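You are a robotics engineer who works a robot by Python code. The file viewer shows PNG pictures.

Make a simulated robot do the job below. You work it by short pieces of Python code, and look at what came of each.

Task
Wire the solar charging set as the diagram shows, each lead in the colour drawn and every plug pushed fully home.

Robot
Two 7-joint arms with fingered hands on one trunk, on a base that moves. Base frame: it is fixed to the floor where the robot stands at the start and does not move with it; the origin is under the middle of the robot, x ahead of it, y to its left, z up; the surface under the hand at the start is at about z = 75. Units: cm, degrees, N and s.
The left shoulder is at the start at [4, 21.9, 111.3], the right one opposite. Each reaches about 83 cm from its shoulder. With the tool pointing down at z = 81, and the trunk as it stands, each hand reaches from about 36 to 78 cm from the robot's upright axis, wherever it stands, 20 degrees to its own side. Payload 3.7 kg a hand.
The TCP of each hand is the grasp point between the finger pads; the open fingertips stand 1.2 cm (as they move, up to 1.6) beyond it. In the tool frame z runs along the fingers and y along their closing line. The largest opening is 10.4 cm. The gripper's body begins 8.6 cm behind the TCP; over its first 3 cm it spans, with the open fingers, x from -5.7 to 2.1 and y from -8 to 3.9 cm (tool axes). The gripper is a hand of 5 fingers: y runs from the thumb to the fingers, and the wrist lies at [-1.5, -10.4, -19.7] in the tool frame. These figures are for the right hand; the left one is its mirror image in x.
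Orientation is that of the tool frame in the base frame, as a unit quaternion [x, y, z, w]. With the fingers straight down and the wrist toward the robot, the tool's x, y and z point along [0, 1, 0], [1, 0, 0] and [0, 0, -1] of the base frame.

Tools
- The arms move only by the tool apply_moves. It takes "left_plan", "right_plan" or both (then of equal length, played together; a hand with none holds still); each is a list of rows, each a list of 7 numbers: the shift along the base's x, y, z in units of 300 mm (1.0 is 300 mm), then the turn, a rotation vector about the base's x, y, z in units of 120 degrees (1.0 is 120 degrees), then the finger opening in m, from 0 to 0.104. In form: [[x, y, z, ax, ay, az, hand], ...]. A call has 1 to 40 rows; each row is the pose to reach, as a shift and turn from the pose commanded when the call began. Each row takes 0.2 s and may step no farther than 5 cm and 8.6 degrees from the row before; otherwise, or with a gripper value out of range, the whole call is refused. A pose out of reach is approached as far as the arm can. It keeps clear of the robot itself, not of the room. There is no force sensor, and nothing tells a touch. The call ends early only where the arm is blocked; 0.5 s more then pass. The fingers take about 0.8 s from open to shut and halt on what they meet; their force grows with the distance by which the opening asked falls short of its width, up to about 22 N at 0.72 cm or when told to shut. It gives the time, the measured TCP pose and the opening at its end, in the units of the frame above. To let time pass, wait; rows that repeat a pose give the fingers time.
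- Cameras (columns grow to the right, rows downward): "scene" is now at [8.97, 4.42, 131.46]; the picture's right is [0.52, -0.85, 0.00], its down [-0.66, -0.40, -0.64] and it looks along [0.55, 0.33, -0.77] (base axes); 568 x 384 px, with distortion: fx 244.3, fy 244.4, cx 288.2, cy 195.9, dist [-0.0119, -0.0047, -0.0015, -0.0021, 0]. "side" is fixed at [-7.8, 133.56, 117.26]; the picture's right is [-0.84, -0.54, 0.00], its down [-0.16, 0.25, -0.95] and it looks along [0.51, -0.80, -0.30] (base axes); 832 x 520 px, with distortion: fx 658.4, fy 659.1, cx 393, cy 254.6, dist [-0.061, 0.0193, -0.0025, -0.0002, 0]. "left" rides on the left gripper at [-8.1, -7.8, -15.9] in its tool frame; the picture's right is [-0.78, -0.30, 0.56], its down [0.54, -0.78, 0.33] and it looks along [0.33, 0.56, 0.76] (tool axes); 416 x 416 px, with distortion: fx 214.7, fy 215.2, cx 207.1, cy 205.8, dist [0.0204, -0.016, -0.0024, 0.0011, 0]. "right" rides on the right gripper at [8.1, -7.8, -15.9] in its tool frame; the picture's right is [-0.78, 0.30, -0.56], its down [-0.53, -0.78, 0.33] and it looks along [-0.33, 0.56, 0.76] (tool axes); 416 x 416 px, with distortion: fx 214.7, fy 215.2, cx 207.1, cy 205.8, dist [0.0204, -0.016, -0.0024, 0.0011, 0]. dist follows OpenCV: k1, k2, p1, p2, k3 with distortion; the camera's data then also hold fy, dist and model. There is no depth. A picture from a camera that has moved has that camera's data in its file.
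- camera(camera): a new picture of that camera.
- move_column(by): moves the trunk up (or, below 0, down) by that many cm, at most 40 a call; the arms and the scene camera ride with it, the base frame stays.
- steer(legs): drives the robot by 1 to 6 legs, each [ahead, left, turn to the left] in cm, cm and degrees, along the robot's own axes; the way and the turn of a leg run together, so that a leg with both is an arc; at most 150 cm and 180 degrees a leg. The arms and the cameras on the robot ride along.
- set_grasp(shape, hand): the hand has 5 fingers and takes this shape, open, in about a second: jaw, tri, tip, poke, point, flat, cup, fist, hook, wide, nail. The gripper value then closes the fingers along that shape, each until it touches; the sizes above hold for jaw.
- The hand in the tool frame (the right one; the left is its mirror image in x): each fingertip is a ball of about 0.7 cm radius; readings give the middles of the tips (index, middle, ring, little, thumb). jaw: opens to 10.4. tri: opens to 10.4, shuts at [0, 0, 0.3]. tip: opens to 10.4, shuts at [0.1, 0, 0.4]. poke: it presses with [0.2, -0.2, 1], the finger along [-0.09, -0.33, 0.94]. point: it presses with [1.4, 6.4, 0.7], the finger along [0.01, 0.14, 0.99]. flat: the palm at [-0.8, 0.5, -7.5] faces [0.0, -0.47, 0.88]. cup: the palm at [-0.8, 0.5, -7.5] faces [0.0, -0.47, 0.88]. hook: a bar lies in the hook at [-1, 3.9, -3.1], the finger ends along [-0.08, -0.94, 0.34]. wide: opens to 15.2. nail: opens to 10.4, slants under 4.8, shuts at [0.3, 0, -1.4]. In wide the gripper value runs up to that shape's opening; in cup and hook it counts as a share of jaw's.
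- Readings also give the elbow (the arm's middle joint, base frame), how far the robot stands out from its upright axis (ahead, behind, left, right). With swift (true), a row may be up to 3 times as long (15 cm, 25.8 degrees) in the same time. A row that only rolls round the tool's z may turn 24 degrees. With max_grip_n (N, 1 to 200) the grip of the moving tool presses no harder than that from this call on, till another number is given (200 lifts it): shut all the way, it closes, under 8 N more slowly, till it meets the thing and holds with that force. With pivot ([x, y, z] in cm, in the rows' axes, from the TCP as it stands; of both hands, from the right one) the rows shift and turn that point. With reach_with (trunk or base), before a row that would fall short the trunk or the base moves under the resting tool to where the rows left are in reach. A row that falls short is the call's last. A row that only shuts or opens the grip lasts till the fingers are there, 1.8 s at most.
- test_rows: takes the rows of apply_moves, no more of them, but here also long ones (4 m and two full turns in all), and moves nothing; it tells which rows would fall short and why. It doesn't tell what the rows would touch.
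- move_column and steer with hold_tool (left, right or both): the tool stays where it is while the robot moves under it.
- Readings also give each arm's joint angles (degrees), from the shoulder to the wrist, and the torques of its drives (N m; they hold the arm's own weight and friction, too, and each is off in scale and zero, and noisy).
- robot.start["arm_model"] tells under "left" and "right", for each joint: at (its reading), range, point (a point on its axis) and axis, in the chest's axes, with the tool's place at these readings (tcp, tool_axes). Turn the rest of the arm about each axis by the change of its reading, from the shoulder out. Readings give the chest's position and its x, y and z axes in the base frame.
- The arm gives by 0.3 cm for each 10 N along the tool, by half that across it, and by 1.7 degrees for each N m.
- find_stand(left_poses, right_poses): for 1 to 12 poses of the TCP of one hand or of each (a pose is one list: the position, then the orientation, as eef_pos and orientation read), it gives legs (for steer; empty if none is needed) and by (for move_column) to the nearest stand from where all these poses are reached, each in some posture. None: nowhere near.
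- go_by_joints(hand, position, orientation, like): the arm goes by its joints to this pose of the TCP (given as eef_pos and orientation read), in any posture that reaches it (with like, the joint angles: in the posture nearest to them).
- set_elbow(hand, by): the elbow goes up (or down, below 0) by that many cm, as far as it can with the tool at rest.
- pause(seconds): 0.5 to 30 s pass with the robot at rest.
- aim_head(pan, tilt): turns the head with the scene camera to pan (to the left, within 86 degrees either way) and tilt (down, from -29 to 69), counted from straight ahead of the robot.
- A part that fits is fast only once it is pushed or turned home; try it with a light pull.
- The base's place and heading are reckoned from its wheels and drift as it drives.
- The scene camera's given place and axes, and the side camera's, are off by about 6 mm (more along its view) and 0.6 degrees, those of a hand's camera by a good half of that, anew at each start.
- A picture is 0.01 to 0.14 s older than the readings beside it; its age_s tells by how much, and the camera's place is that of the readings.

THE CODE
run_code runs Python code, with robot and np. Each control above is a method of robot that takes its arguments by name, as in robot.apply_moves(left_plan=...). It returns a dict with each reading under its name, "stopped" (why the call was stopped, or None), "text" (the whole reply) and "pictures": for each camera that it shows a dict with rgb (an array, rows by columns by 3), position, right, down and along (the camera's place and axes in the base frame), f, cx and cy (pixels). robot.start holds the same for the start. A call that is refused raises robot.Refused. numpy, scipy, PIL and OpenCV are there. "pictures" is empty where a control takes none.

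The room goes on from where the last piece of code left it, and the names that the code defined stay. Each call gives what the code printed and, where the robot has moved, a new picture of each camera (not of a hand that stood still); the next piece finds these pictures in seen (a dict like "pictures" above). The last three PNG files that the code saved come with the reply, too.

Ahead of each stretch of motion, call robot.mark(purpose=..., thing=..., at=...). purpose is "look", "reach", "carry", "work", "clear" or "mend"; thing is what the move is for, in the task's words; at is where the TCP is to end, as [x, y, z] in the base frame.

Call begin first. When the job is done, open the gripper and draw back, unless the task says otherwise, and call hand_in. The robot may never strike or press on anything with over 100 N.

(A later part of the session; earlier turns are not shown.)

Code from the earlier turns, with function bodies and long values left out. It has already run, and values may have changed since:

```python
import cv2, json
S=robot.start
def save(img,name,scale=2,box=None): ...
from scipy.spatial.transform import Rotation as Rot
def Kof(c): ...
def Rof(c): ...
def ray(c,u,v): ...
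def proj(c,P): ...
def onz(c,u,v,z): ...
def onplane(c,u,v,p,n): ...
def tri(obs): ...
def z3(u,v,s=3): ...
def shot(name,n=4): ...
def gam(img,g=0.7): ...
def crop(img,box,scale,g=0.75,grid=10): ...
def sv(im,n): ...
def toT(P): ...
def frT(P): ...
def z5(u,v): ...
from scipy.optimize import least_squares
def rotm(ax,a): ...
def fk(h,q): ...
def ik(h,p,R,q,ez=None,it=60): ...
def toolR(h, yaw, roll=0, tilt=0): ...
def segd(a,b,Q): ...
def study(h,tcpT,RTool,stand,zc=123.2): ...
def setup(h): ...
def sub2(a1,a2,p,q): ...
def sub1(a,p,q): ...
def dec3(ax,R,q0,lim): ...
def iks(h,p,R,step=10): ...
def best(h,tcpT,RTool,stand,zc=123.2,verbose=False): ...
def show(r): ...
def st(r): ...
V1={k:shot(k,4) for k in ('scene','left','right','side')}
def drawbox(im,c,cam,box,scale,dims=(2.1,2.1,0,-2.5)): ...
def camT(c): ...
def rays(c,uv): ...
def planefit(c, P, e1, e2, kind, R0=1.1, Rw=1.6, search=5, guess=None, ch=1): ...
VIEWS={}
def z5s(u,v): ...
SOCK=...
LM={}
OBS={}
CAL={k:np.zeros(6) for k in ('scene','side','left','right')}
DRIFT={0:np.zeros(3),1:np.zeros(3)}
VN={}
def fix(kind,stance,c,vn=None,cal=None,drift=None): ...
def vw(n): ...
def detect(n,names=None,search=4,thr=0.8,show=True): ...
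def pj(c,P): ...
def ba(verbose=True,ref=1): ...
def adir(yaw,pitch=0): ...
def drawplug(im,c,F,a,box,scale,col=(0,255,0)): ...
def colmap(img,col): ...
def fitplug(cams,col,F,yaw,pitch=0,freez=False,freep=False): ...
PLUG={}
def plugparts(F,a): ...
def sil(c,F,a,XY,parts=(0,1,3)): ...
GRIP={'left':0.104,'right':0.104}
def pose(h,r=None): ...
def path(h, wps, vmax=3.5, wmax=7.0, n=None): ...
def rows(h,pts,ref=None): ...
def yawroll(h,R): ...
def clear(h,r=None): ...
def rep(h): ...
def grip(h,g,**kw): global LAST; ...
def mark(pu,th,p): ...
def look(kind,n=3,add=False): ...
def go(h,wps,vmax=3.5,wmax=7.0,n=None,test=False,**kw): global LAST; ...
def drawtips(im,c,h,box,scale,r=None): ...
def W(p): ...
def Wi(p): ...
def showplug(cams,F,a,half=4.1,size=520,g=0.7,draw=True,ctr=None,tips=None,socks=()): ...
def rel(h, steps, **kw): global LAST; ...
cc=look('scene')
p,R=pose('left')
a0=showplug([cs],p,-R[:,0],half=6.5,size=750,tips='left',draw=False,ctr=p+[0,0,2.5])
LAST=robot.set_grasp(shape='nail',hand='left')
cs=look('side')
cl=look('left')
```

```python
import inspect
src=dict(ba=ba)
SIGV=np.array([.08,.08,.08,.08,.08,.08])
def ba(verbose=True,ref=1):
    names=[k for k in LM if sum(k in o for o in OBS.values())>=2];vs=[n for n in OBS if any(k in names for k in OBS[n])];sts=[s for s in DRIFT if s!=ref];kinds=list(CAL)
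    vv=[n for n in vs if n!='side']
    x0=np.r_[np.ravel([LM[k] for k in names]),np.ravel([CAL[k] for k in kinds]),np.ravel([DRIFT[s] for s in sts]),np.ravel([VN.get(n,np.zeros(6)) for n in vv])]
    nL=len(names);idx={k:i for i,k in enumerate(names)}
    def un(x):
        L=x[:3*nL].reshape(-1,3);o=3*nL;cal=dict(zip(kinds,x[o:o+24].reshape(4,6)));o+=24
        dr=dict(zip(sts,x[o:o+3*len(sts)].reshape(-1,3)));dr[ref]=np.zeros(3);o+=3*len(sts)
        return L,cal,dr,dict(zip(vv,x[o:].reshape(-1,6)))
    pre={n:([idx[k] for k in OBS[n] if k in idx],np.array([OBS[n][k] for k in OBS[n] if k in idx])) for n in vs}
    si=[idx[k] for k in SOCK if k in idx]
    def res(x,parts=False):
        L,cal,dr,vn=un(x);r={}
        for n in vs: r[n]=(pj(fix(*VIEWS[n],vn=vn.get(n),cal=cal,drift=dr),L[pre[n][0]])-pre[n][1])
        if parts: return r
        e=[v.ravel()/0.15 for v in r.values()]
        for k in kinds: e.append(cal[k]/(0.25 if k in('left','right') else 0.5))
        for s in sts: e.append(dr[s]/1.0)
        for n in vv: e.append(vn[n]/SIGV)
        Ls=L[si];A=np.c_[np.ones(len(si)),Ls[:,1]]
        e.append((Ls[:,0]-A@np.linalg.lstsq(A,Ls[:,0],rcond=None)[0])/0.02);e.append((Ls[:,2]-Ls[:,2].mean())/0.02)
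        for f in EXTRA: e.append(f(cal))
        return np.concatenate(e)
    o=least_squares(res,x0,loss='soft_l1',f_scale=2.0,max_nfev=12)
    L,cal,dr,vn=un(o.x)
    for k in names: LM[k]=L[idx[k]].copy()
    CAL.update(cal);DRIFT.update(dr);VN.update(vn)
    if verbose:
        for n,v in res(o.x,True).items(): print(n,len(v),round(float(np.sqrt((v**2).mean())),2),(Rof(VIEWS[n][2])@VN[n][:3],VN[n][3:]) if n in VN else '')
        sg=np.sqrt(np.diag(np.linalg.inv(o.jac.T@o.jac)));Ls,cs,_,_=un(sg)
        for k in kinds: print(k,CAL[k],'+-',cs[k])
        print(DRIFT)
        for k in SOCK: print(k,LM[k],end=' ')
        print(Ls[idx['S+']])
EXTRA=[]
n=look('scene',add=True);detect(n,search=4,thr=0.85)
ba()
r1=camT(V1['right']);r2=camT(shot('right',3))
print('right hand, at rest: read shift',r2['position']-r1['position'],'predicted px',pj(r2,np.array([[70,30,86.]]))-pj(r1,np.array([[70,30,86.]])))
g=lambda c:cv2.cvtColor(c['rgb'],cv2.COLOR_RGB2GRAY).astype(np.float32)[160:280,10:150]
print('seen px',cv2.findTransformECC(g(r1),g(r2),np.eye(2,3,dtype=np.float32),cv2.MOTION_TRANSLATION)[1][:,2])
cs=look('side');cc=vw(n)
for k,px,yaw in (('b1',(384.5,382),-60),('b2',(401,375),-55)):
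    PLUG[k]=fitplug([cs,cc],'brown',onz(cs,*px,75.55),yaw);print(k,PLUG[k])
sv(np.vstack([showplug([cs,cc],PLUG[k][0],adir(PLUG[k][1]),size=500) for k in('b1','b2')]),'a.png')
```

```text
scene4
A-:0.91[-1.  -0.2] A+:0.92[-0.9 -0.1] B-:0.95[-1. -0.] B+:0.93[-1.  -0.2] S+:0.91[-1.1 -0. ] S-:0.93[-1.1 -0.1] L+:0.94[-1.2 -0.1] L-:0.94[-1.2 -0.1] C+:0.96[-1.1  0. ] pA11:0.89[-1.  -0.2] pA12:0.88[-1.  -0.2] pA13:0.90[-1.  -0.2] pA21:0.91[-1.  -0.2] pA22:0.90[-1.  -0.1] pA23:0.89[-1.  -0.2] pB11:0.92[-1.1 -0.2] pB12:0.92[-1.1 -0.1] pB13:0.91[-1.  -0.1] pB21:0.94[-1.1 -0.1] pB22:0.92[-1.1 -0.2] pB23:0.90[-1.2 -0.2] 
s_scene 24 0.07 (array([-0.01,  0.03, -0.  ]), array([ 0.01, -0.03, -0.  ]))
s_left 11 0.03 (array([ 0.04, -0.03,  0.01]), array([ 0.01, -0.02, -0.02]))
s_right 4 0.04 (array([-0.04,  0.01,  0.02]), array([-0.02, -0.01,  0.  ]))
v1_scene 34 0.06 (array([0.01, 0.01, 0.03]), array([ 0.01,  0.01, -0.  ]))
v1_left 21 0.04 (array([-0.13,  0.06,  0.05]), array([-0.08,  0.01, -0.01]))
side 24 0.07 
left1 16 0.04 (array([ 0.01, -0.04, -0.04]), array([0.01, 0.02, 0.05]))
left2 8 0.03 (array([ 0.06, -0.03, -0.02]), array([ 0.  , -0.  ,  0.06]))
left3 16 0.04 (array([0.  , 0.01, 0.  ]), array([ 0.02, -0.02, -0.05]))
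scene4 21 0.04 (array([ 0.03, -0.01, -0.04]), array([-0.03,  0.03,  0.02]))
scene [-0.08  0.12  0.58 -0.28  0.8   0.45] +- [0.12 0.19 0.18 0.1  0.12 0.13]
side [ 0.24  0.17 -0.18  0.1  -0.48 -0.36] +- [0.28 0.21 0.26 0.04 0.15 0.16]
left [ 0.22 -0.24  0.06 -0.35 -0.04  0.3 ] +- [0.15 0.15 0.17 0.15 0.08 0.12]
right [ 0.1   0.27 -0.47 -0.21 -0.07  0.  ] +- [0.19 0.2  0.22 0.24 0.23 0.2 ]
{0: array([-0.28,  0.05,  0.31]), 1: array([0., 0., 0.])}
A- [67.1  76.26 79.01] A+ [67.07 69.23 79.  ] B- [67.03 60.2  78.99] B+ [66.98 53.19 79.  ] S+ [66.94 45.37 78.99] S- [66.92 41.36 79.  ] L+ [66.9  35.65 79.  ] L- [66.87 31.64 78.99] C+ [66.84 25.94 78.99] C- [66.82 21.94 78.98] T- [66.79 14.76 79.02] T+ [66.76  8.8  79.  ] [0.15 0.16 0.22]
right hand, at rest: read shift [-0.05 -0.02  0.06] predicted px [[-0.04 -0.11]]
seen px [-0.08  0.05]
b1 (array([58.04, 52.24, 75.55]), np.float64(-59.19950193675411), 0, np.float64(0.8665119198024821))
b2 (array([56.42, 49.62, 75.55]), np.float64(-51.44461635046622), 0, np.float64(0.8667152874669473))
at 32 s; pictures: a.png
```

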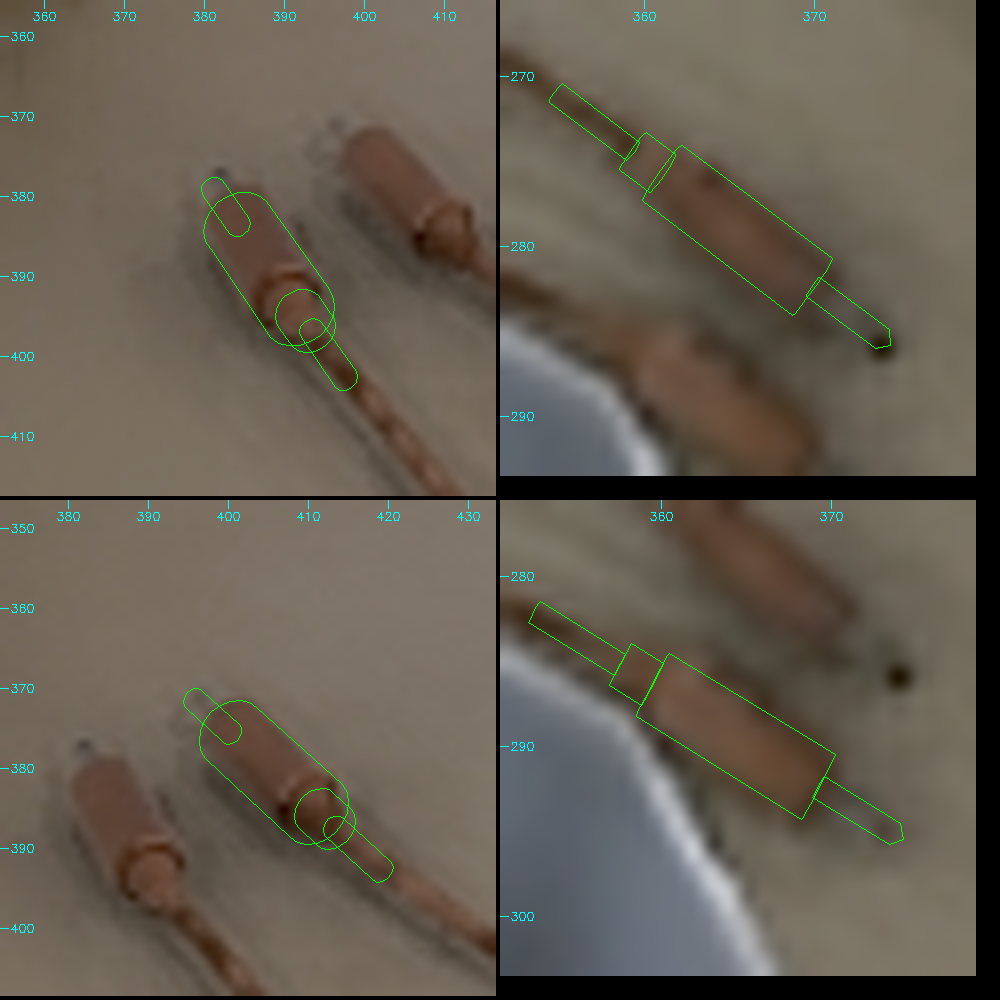

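```python
F=np.array([58.08,52.1,75.6]);yw=-58.
tp=F-adir(yw)*1.8;tp[2]=80
mark('reach','brown lead',[tp[0],tp[1],76.2])
LAST=robot.set_grasp(shape='tri',hand='left');GRIP['left']=0.104
go('left',[([53,70,97],toolR('left',-50),4.0),([tp[0]-.5,tp[1]+2,85],toolR('left',yw,3),2.4),(tp,toolR('left',yw,4),2.4)],vmax=4.0)
print(tp,LAST['left_fingertips'])
n=look('left',add=True);detect(n,search=4,thr=0.88)
cl=vw(n);cs=look('side');sv(showplug([cl,cs],F,adir(yw),half=6,size=750,tips='left'),'a.png')
```

```text
left p [56.95 53.46 80.07] yrt [-58.11   3.88   0.05] w 2.64 elb [ 33.  71. 114.] q [ 37.  71. -86. 124.   3. -73. 112.] fore 14.3 chz 123.51 stop None
[57.13 53.63 80.  ] [[-1.0, 1.8, 0.42], [0.88, 1.91, 0.41], [2.5, -0.72, -5.54], [3.67, -0.8, -6.21], [0.03, -1.9, 0.19]]
left5
A-:0.33[-0.7 -3.5] A+:0.46[ 3.8 -3.2] B-:0.97[ 0.1 -0.3] B+:0.96[ 0.  -0.3] S+:0.97[-0.2 -0.5] S-:0.97[-1.1 -0.1] pA11:0.67[1. 0.] pA12:0.71[ 0.9 -0.2] pA13:0.84[ 0.9 -0.3] pA21:0.69[1.2 0.5] pA22:0.78[ 1.1 -0.1] pA23:0.90[ 0.8 -0.1] pB12:0.86[0.9 0.6] pB13:0.90[0.8 0.2] pB23:0.90[0.6 0.6]
at 37 s; pictures: scene, left, side, a.png
```

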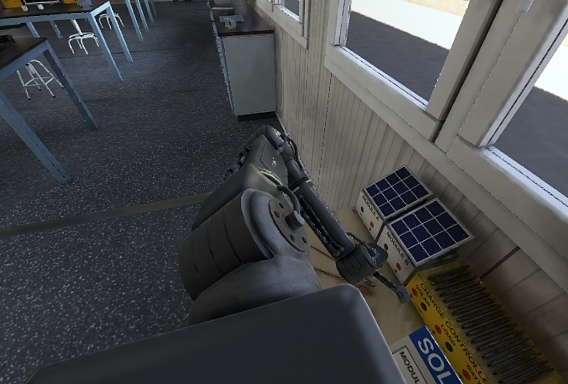

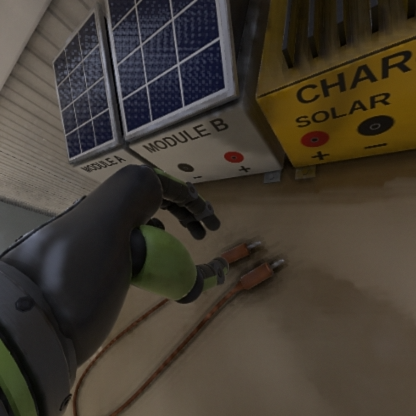

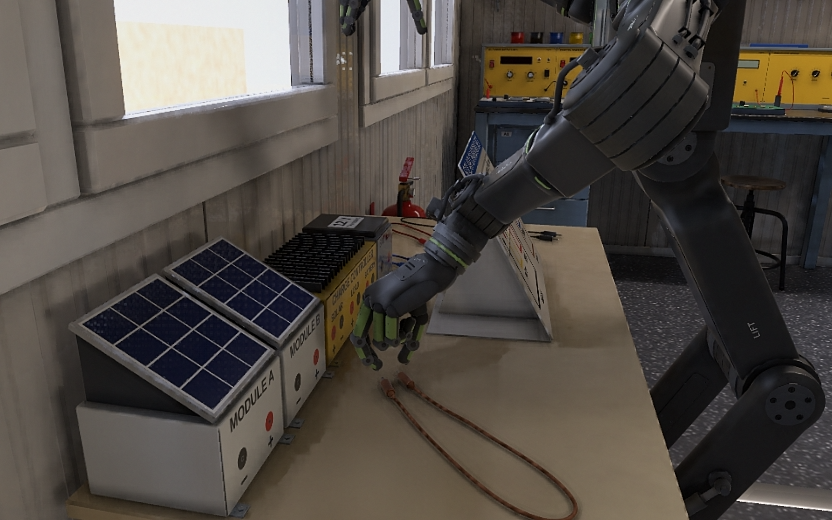

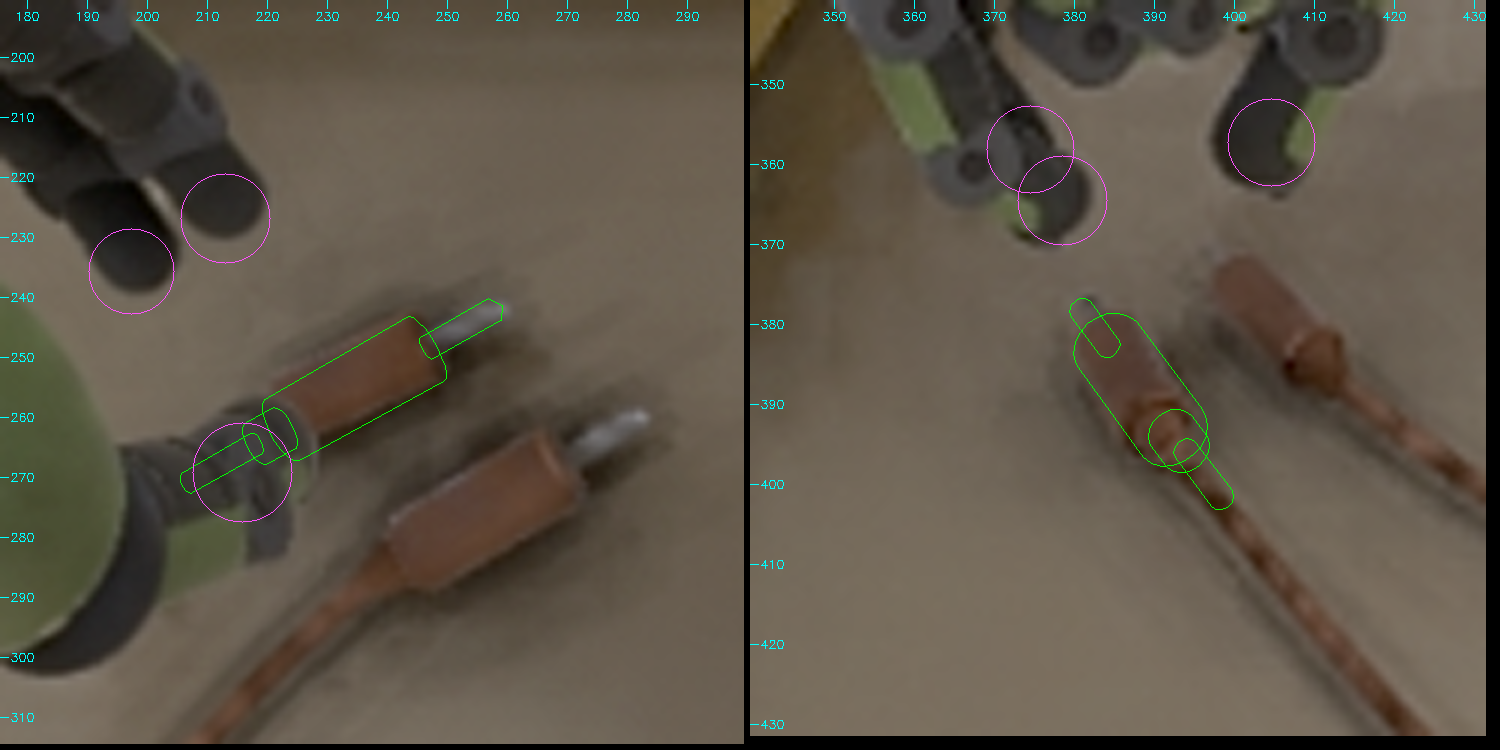

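```python
for k in ('pB12','pB13','pB23','pA23'): OBS[n].pop(k,None)
ba(False);print(CAL['left'],LM['C+'],LM['T+'])
cl=vw(n);cs=look('side')
def two(c,front,rear,z=75.6):
    A=onz(c,*front,z);B=onz(c,*rear,z);d=A-B;return A,np.degrees(np.arctan2(d[1],d[0])),np.linalg.norm(d)
for k,px,yaw in (('b1',(247,248),-58),('b2',(269,267.5),-52)):
    PLUG[k]=fitplug([cl],'brown',onz(cl,*px,75.6),yaw);print(k,PLUG[k])
print(two(cl,(269,267.5),(243.5,282.5)))
sv(np.vstack([showplug([cl,cs],PLUG[k][0],adir(PLUG[k][1]),size=600) for k in('b1','b2')]),'a.png')
```

```text
[ 0.16 -0.21  0.07 -0.38 -0.04  0.28] [66.87 26.   78.95] [66.8   8.85 78.96]
b1 (array([57.78, 51.97, 75.6 ]), np.float64(-76.71473524159396), 0, np.float64(0.7715237732575198))
b2 (array([56.34, 49.68, 75.6 ]), np.float64(-52.36589307041952), 0, np.float64(0.9082181488324376))
(array([56.42, 49.66, 75.6 ]), np.float64(-54.48679550402521), np.float64(2.889747797273701))
at 37 s; pictures: a.png
```

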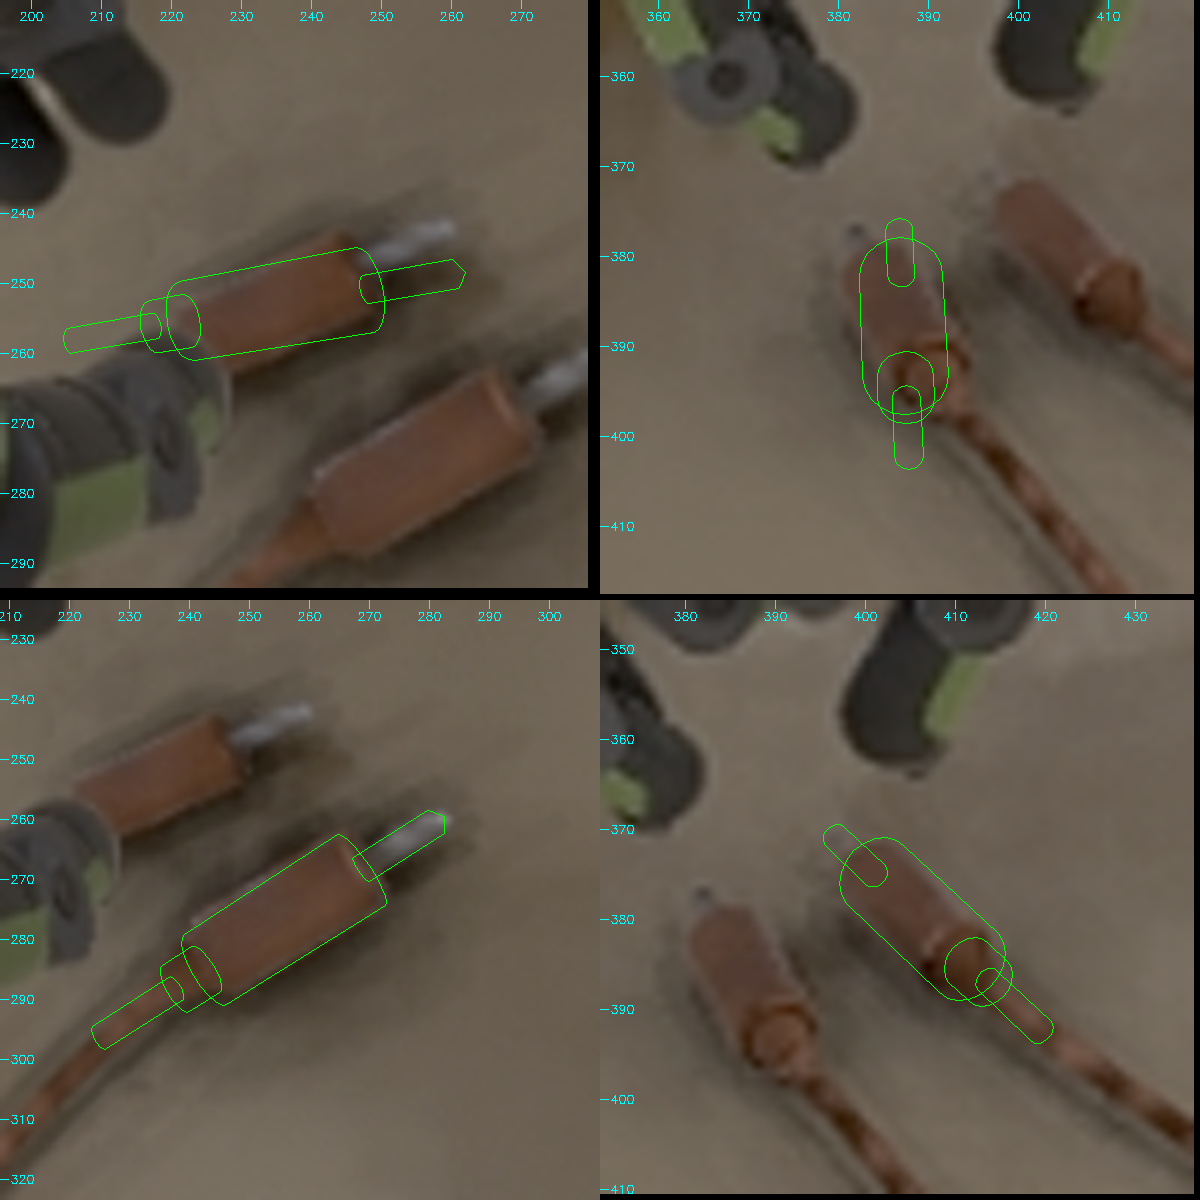

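```python
BL=2.8
F,yw,_=two(cl,(246.8,247.7),(224,259.3));print(F,yw,two(cl,(259.5,242),(224,259.3)))
yw=-60.5;a=adir(yw)
LAST=robot.set_grasp(shape='tip',hand='left');GRIP['left']=0.104;print(LAST['left_fingertips'])
R1=toolR('left',yw,2,5);tp=F-a*2.0-R1@[-0.05,0.1,0.35];tp[2]=77.4
go('left',[(tp+[0,0,2],R1,2.2),(tp,R1,2.2)],vmax=1.0);print(tp,LAST['left_fingertips'],LAST['left_joint torques'])
cl=look('left');cs=look('side');sv(showplug([cl,cs],F,a,half=5,size=750,tips='left'),'a.png')
```

```text
[58.09 52.12 75.6 ] -60.492558326099555 (array([58.74, 50.84, 75.6 ]), np.float64(-61.424023155749055), np.float64(4.277424773223781))
[[-0.04, 5.62, 0.29], [0.91, -0.42, -4.24], [2.5, -0.72, -5.54], [3.67, -0.8, -6.21], [0.02, -5.88, 0.19]]
left p [56.94 54.1  77.4 ] yrt [-60.51   2.01   4.64] w 2.43 elb [ 32.  70. 114.] q [ 34.  72. -87. 119.  -1. -61. 115.] fore 17.0 chz 123.51 stop None
[56.97 53.88 77.4 ] [[0.01, 1.49, 0.29], [0.83, -0.38, -4.85], [2.45, -0.69, -5.62], [3.67, -0.8, -6.21], [0.04, -1.92, 0.22]] [6.94, 11.0, 4.84, 2.62, -0.62, -0.22, -0.11]
at 40 s; pictures: scene, left, side, a.png
```

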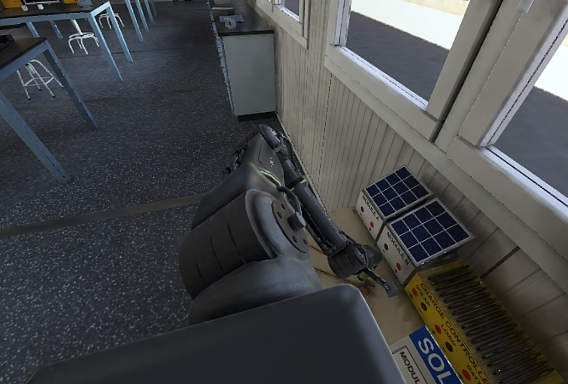

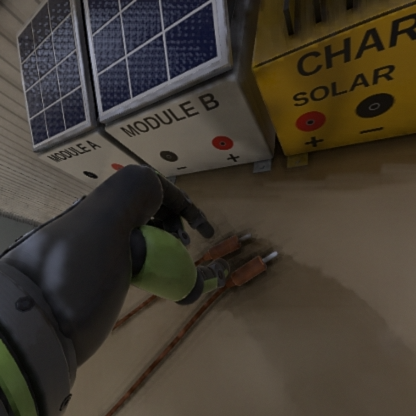

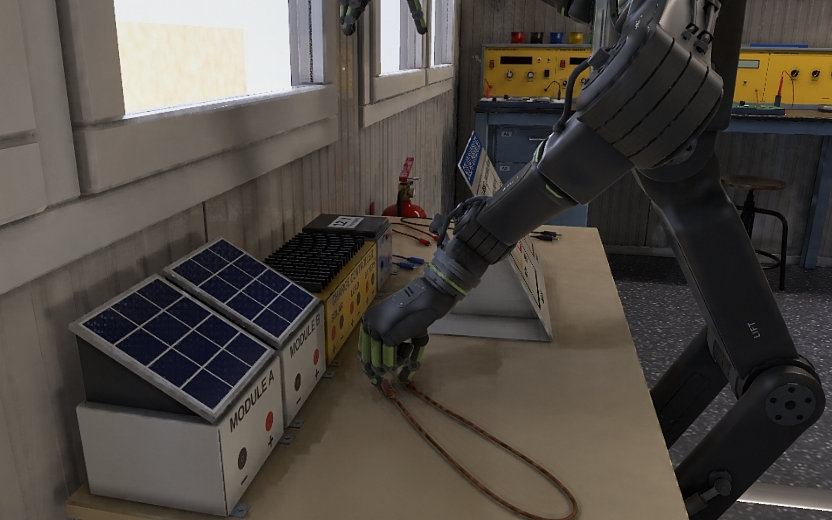

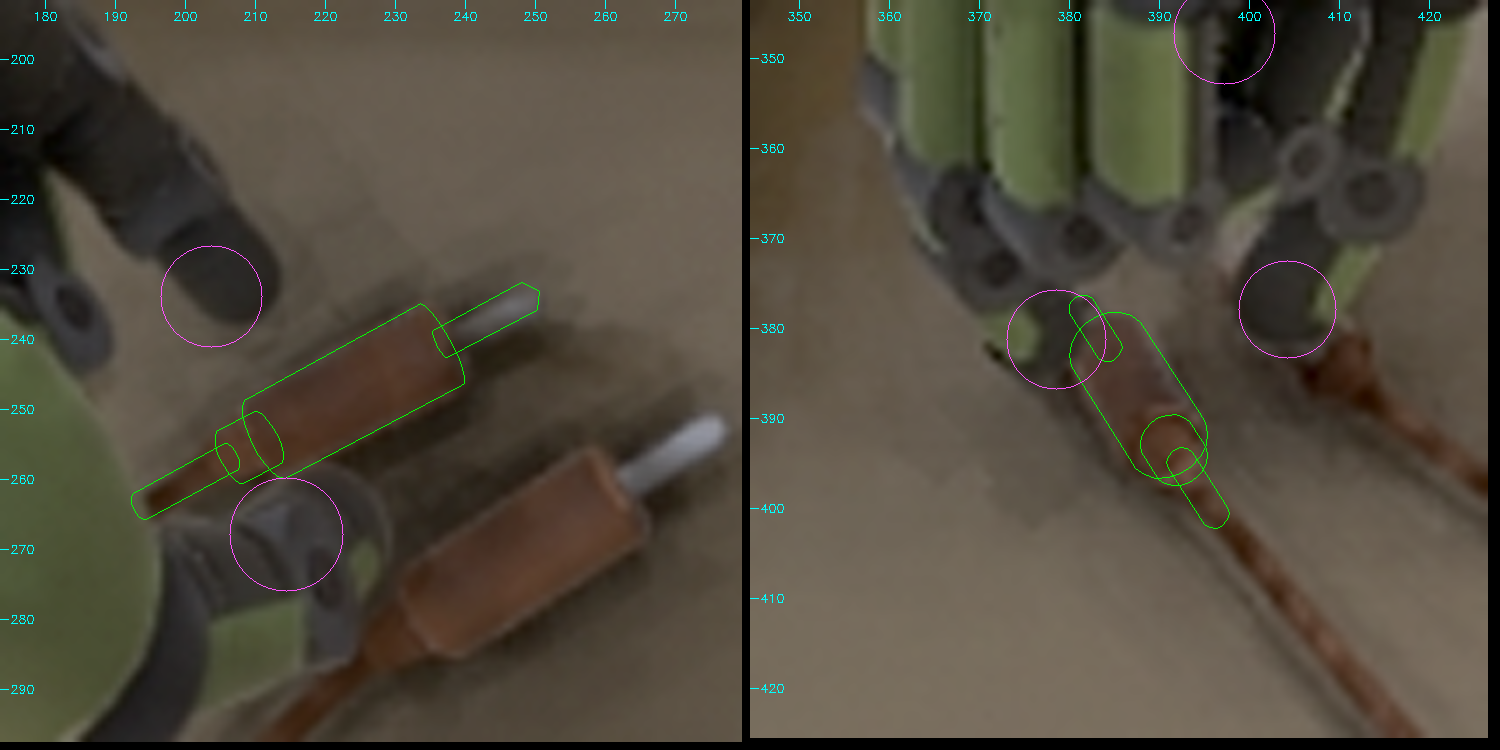

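```python
MOUNT={}
for h in ('left','right'):
    c=S['pictures'][h];p=np.array(S[h+'_eef_pos']);R=Rot.from_quat(S[h+'_orientation']).as_matrix();MOUNT[h]=(R.T@(c['position']-p),R.T@Rof(c));print(MOUNT[h][0])
def toolfromcam(h,c):
    R=Rof(c)@MOUNT[h][1].T;return c['position']-R@MOUNT[h][0],R
rr=robot.camera(camera='left');print(rr.keys(),rr['text'])
for i in range(3):
    c=camT(robot.camera(camera='left')['pictures']['left']);p,R=toolfromcam('left',c);print(p,yawroll('left',R))
p,R=toolfromcam('left',camT(seen['left']));print('seen',p,yawroll('left',R));print(pose('left')[0],LAST['pictures'].keys())
```

```text
[ -8.07  -7.7  -15.81]
[  7.94  -7.77 -15.87]
dict_keys(['stopped', 'text', 'taken', 'pictures']) taken
[56.89 53.81 77.52] [-60.52   2.1    4.74]
[56.89 53.81 77.52] [-60.52   2.1    4.74]
[56.89 53.81 77.52] [-60.52   2.1    4.74]
seen [56.89 53.81 77.52] [-60.52   2.1    4.74]
[56.94 54.1  77.4 ] dict_keys([])
at 40 s; pictures: none, as the robot has not moved
```

```python
MOUNT['left']=(np.array([-8.1,-7.78,-15.87]),MOUNT['left'][1]);MOUNT['right']=(np.array([8.1,-7.78,-15.87]),MOUNT['right'][1])
def pose(h,r=None): return toolfromcam(h,camT(robot.camera(camera=h)['pictures'][h]))
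def rel(h,steps,**kw):
    global LAST
    rw=[[*map(float,frT(s[:3])/30),0,0,0,(s[3]/100 if len(s)>3 else GRIP[h])] for s in steps]
    LAST=robot.apply_moves(**{h+'_plan':rw},**kw);GRIP[h]=rw[-1][6];rep(h);print('   tips',LAST[h+'_fingertips'][0],LAST[h+'_fingertips'][4],'tq',LAST[h+'_joint torques'],'t',LAST['t']);return LAST
p,R=pose('left');d=np.array([tp[0],tp[1],76.0])-p
rel('left',[d*.55,d*.9,d])
c0=look('left');s0=look('side')
rel('left',[(0,0,0,0.0)],max_grip_n=6)
cl=look('left');cs=look('side');sv(np.vstack([showplug([c0,s0],F,a,half=4,size=650,tips='left'),showplug([cl,cs],F,a,half=4,size=650,tips='left')]),'a.png')
```

```text
left p [57.07 53.97 76.17] yrt [-60.55   2.09   4.98] w 2.4 elb [ 33.  70. 113.] q [ 33.  70. -87. 116.  -2. -60. 116.] fore 17.0 chz 123.43 stop None
   tips [-0.03, 1.66, 0.44] [0.04, -1.92, 0.22] tq [5.36, 11.11, 3.38, 1.79, -0.07, -0.11, -0.23] t 40.6
left p [57.1  53.93 76.11] yrt [-60.56   2.01   4.89] w 0.33 elb [ 33.  70. 113.] q [ 33.  70. -87. 116.  -2. -60. 116.] fore 16.9 chz 123.43 stop None
   tips [-0.22, 0.89, 0.54] [0.05, -1.29, 0.34] tq [4.94, 10.22, 3.49, 0.85, -0.47, -0.31, -0.1] t 42.2
at 42 s; pictures: scene, left, side, a.png
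```

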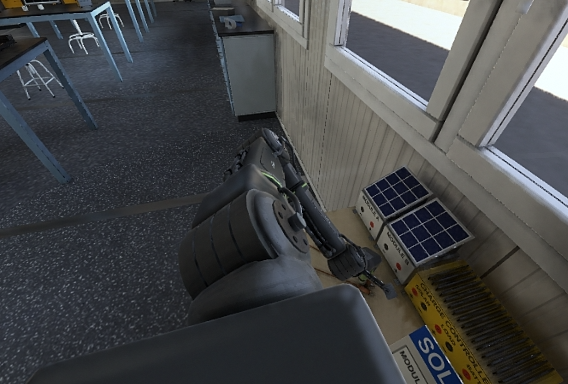

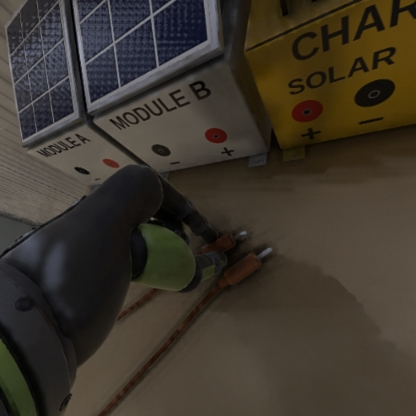

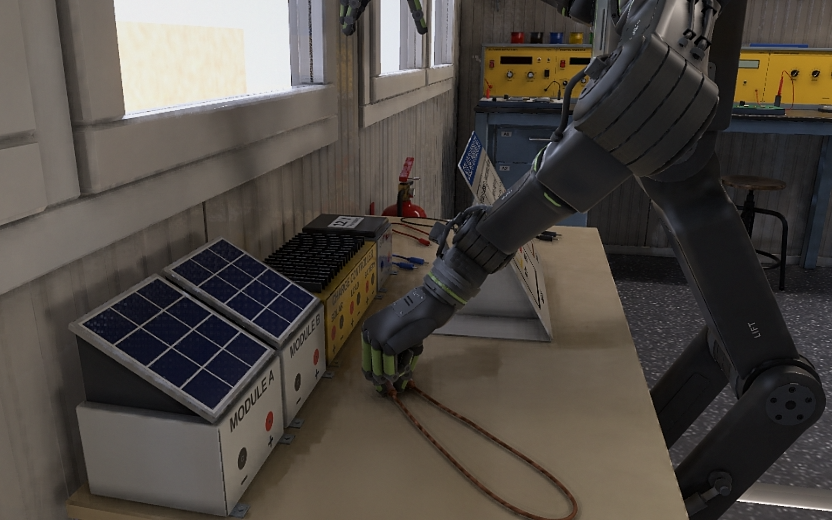

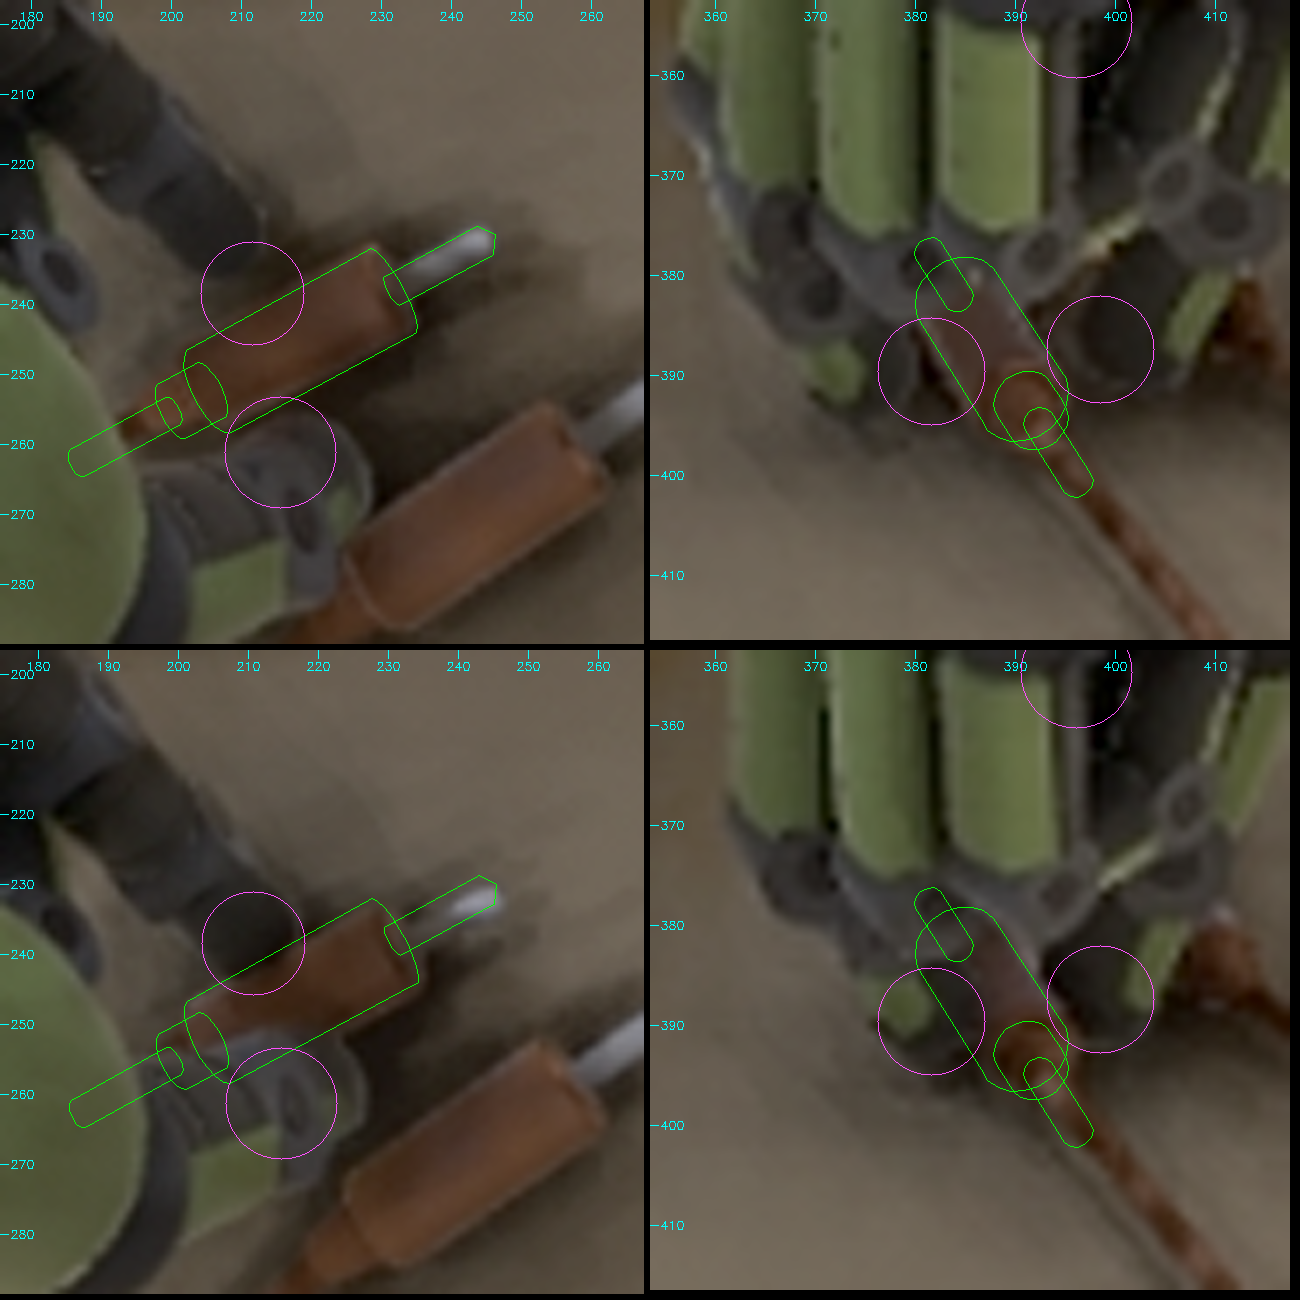

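```python
mark('carry','brown lead',[62,26,79])
rel('left',[(0,0,.6),(0,0,1.4),(0,0,2.2)])
c0=look('left');s0=look('side');p0,R0=pose('left');F0=F+[0,0,p0[2]-76.11]
a0=showplug([c0,s0],F0,a,half=4,size=650,tips='left')
LAST=robot.pause(seconds=4);print(LAST['left_fingertips'][0],LAST['left_fingertips'][4],LAST['left_width'])
cl=look('left');cs=look('side');sv(np.vstack([a0,showplug([cl,cs],F0,a,half=4,size=650,tips='left')]),'a.png')
```

```text
left p [57.01 53.93 78.06] yrt [-60.5    2.02   4.8 ] w 0.08 elb [ 32.  71. 114.] q [ 34.  73. -86. 120.   0. -62. 114.] fore 16.9 chz 123.59 stop None
   tips [-0.18, 0.5, 0.33] [-0.05, -0.62, 0.11] tq [6.92, 11.96, 5.07, 2.91, -0.55, -0.21, -0.12] t 43.3
[-0.18, 0.5, 0.33] [-0.05, -0.62, 0.11] 0.07
at 47 s; pictures: scene, left, side, a.png
```

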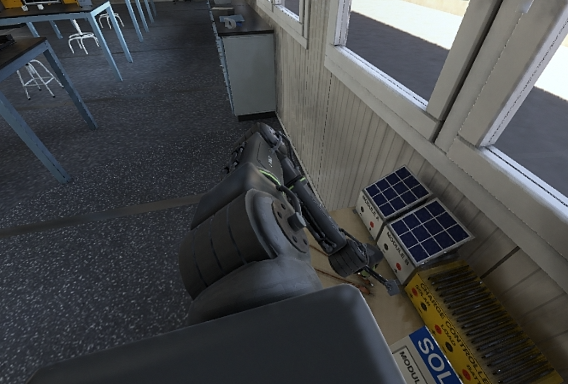

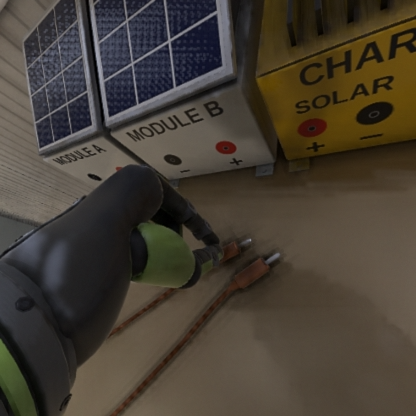

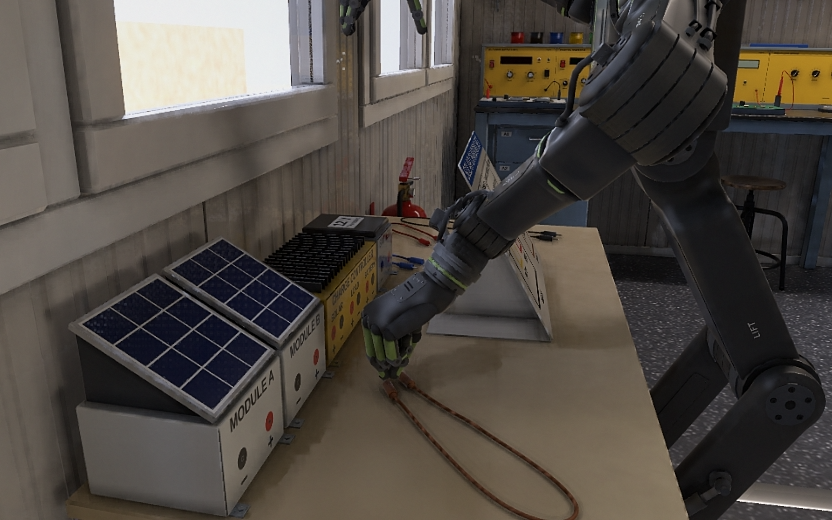

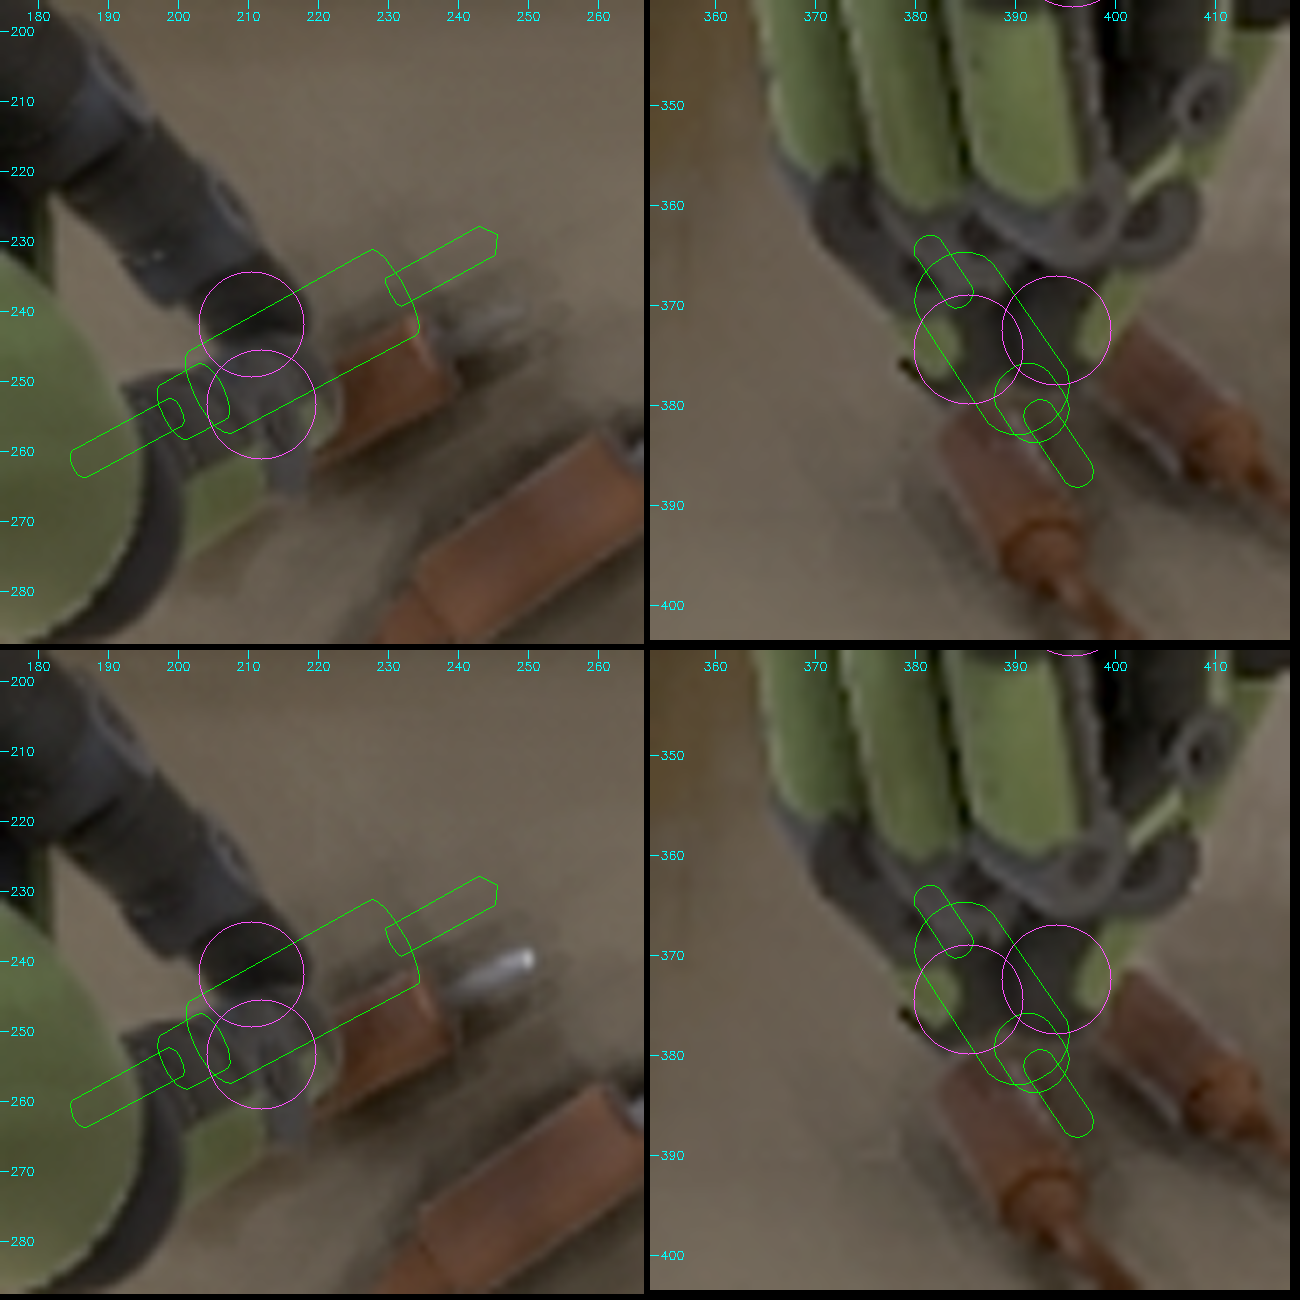

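```python
F1,y1_,L=two(cl,(249.8,239.3),(234.6,246.5));F1=onz(cl,234.6,246.5,75.6);print(F1,y1_,L)
PLUG['b2']=fitplug([cl],'brown',PLUG['b2'][0],-53);print(PLUG['b2'])
sv(np.vstack([showplug([cl,cs],F1,adir(-63),size=600),showplug([cl,cs],PLUG['b2'][0],adir(PLUG['b2'][1]),size=600)]),'a.png')
```

```text
[57.74 52.58 75.6 ] -63.148355464500455 1.6289421624721705
(array([56.34, 49.66, 75.6 ]), np.float64(-49.73341413172663), 0, np.float64(0.9235105212181206))
at 47 s; pictures: a.png
```

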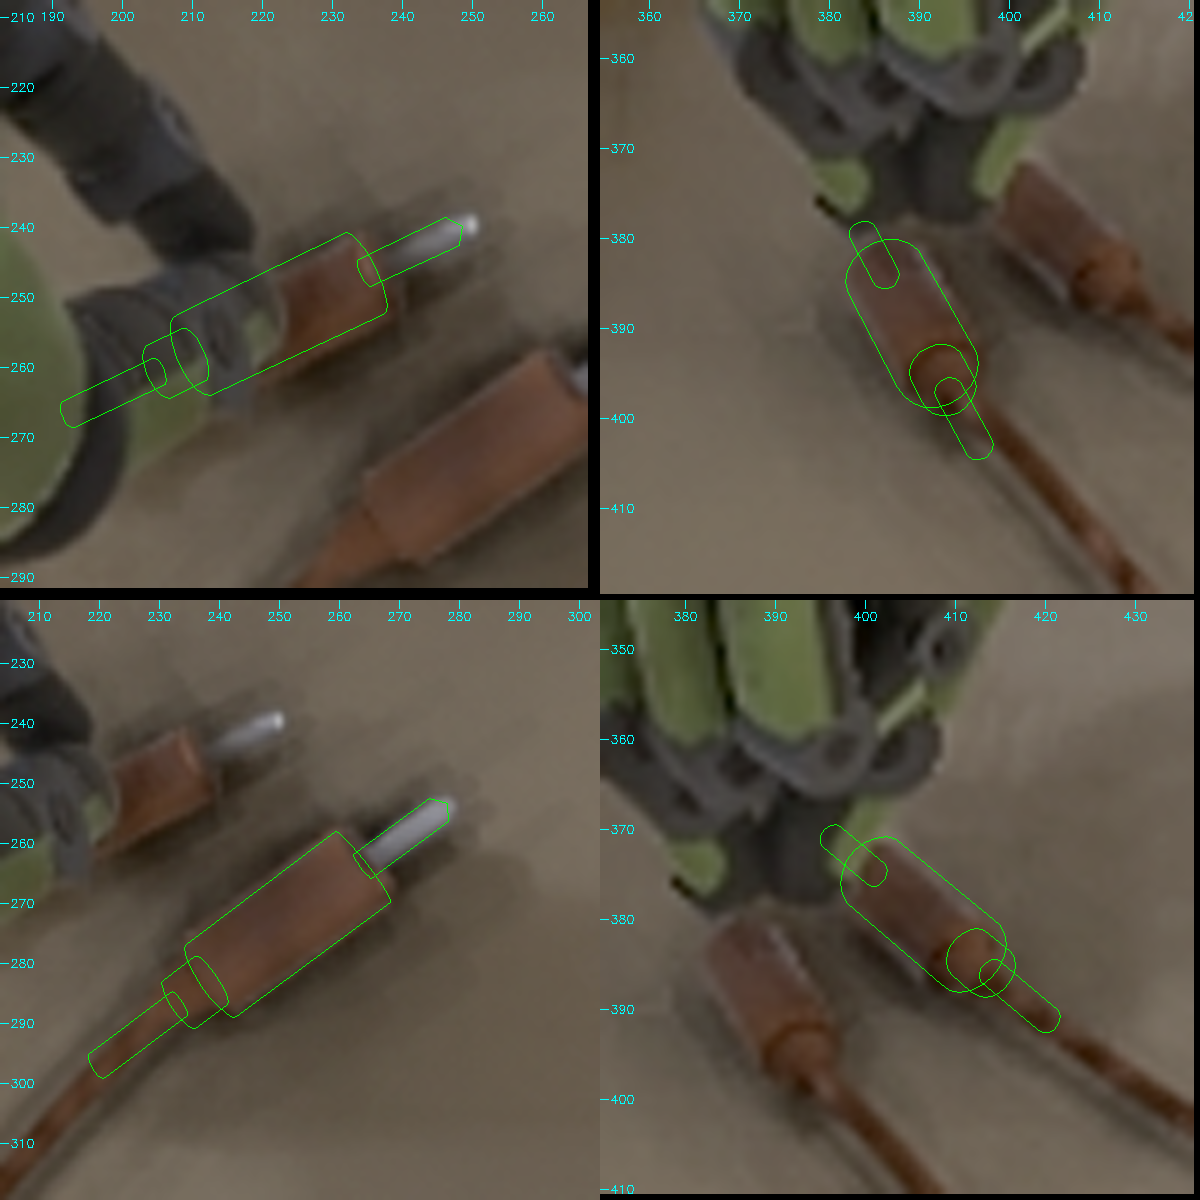

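```python
mark('mend','brown lead',[57.8,53.05,76.3])
R1=toolR('left',-62,1,2)
go('left',[([57.8,53.05,77.8],R1,2.6),([57.8,53.05,76.35],R1,2.6)],vmax=0.7)
LAST=robot.set_grasp(shape='nail',hand='left');GRIP['left']=0.104
rel('left',[(0,0,1,9),(0,0,1.6,6.5),(0,0,1.6,4),(0,0,1.6,2.2),(0,0,1.6,2.2)],max_grip_n=5)
cl=look('left');cs=look('side');sv(showplug([cl,cs],F1,adir(-63),half=8,size=750,tips='left'),'a.png')
```

```text
left p [57.83 53.14 76.38] yrt [-62.17   1.1    2.29] w 2.48 elb [ 33.  70. 112.] q [ 34.  68. -86. 116.   2. -62. 110.] fore 15.8 chz 123.59 stop None
left p [57.81 53.15 77.99] yrt [-62.16   1.21   2.15] w 2.21 elb [ 33.  70. 113.] q [ 35.  70. -85. 119.   4. -64. 109.] fore 15.7 chz 123.59 stop None
   tips [-0.32, 1.82, -1.4] [-0.23, -1.9, -1.49] tq [7.0, 11.19, 5.01, 2.6, -0.65, -0.21, -0.09] t 52.6
at 53 s; pictures: scene, left, side, a.png
```

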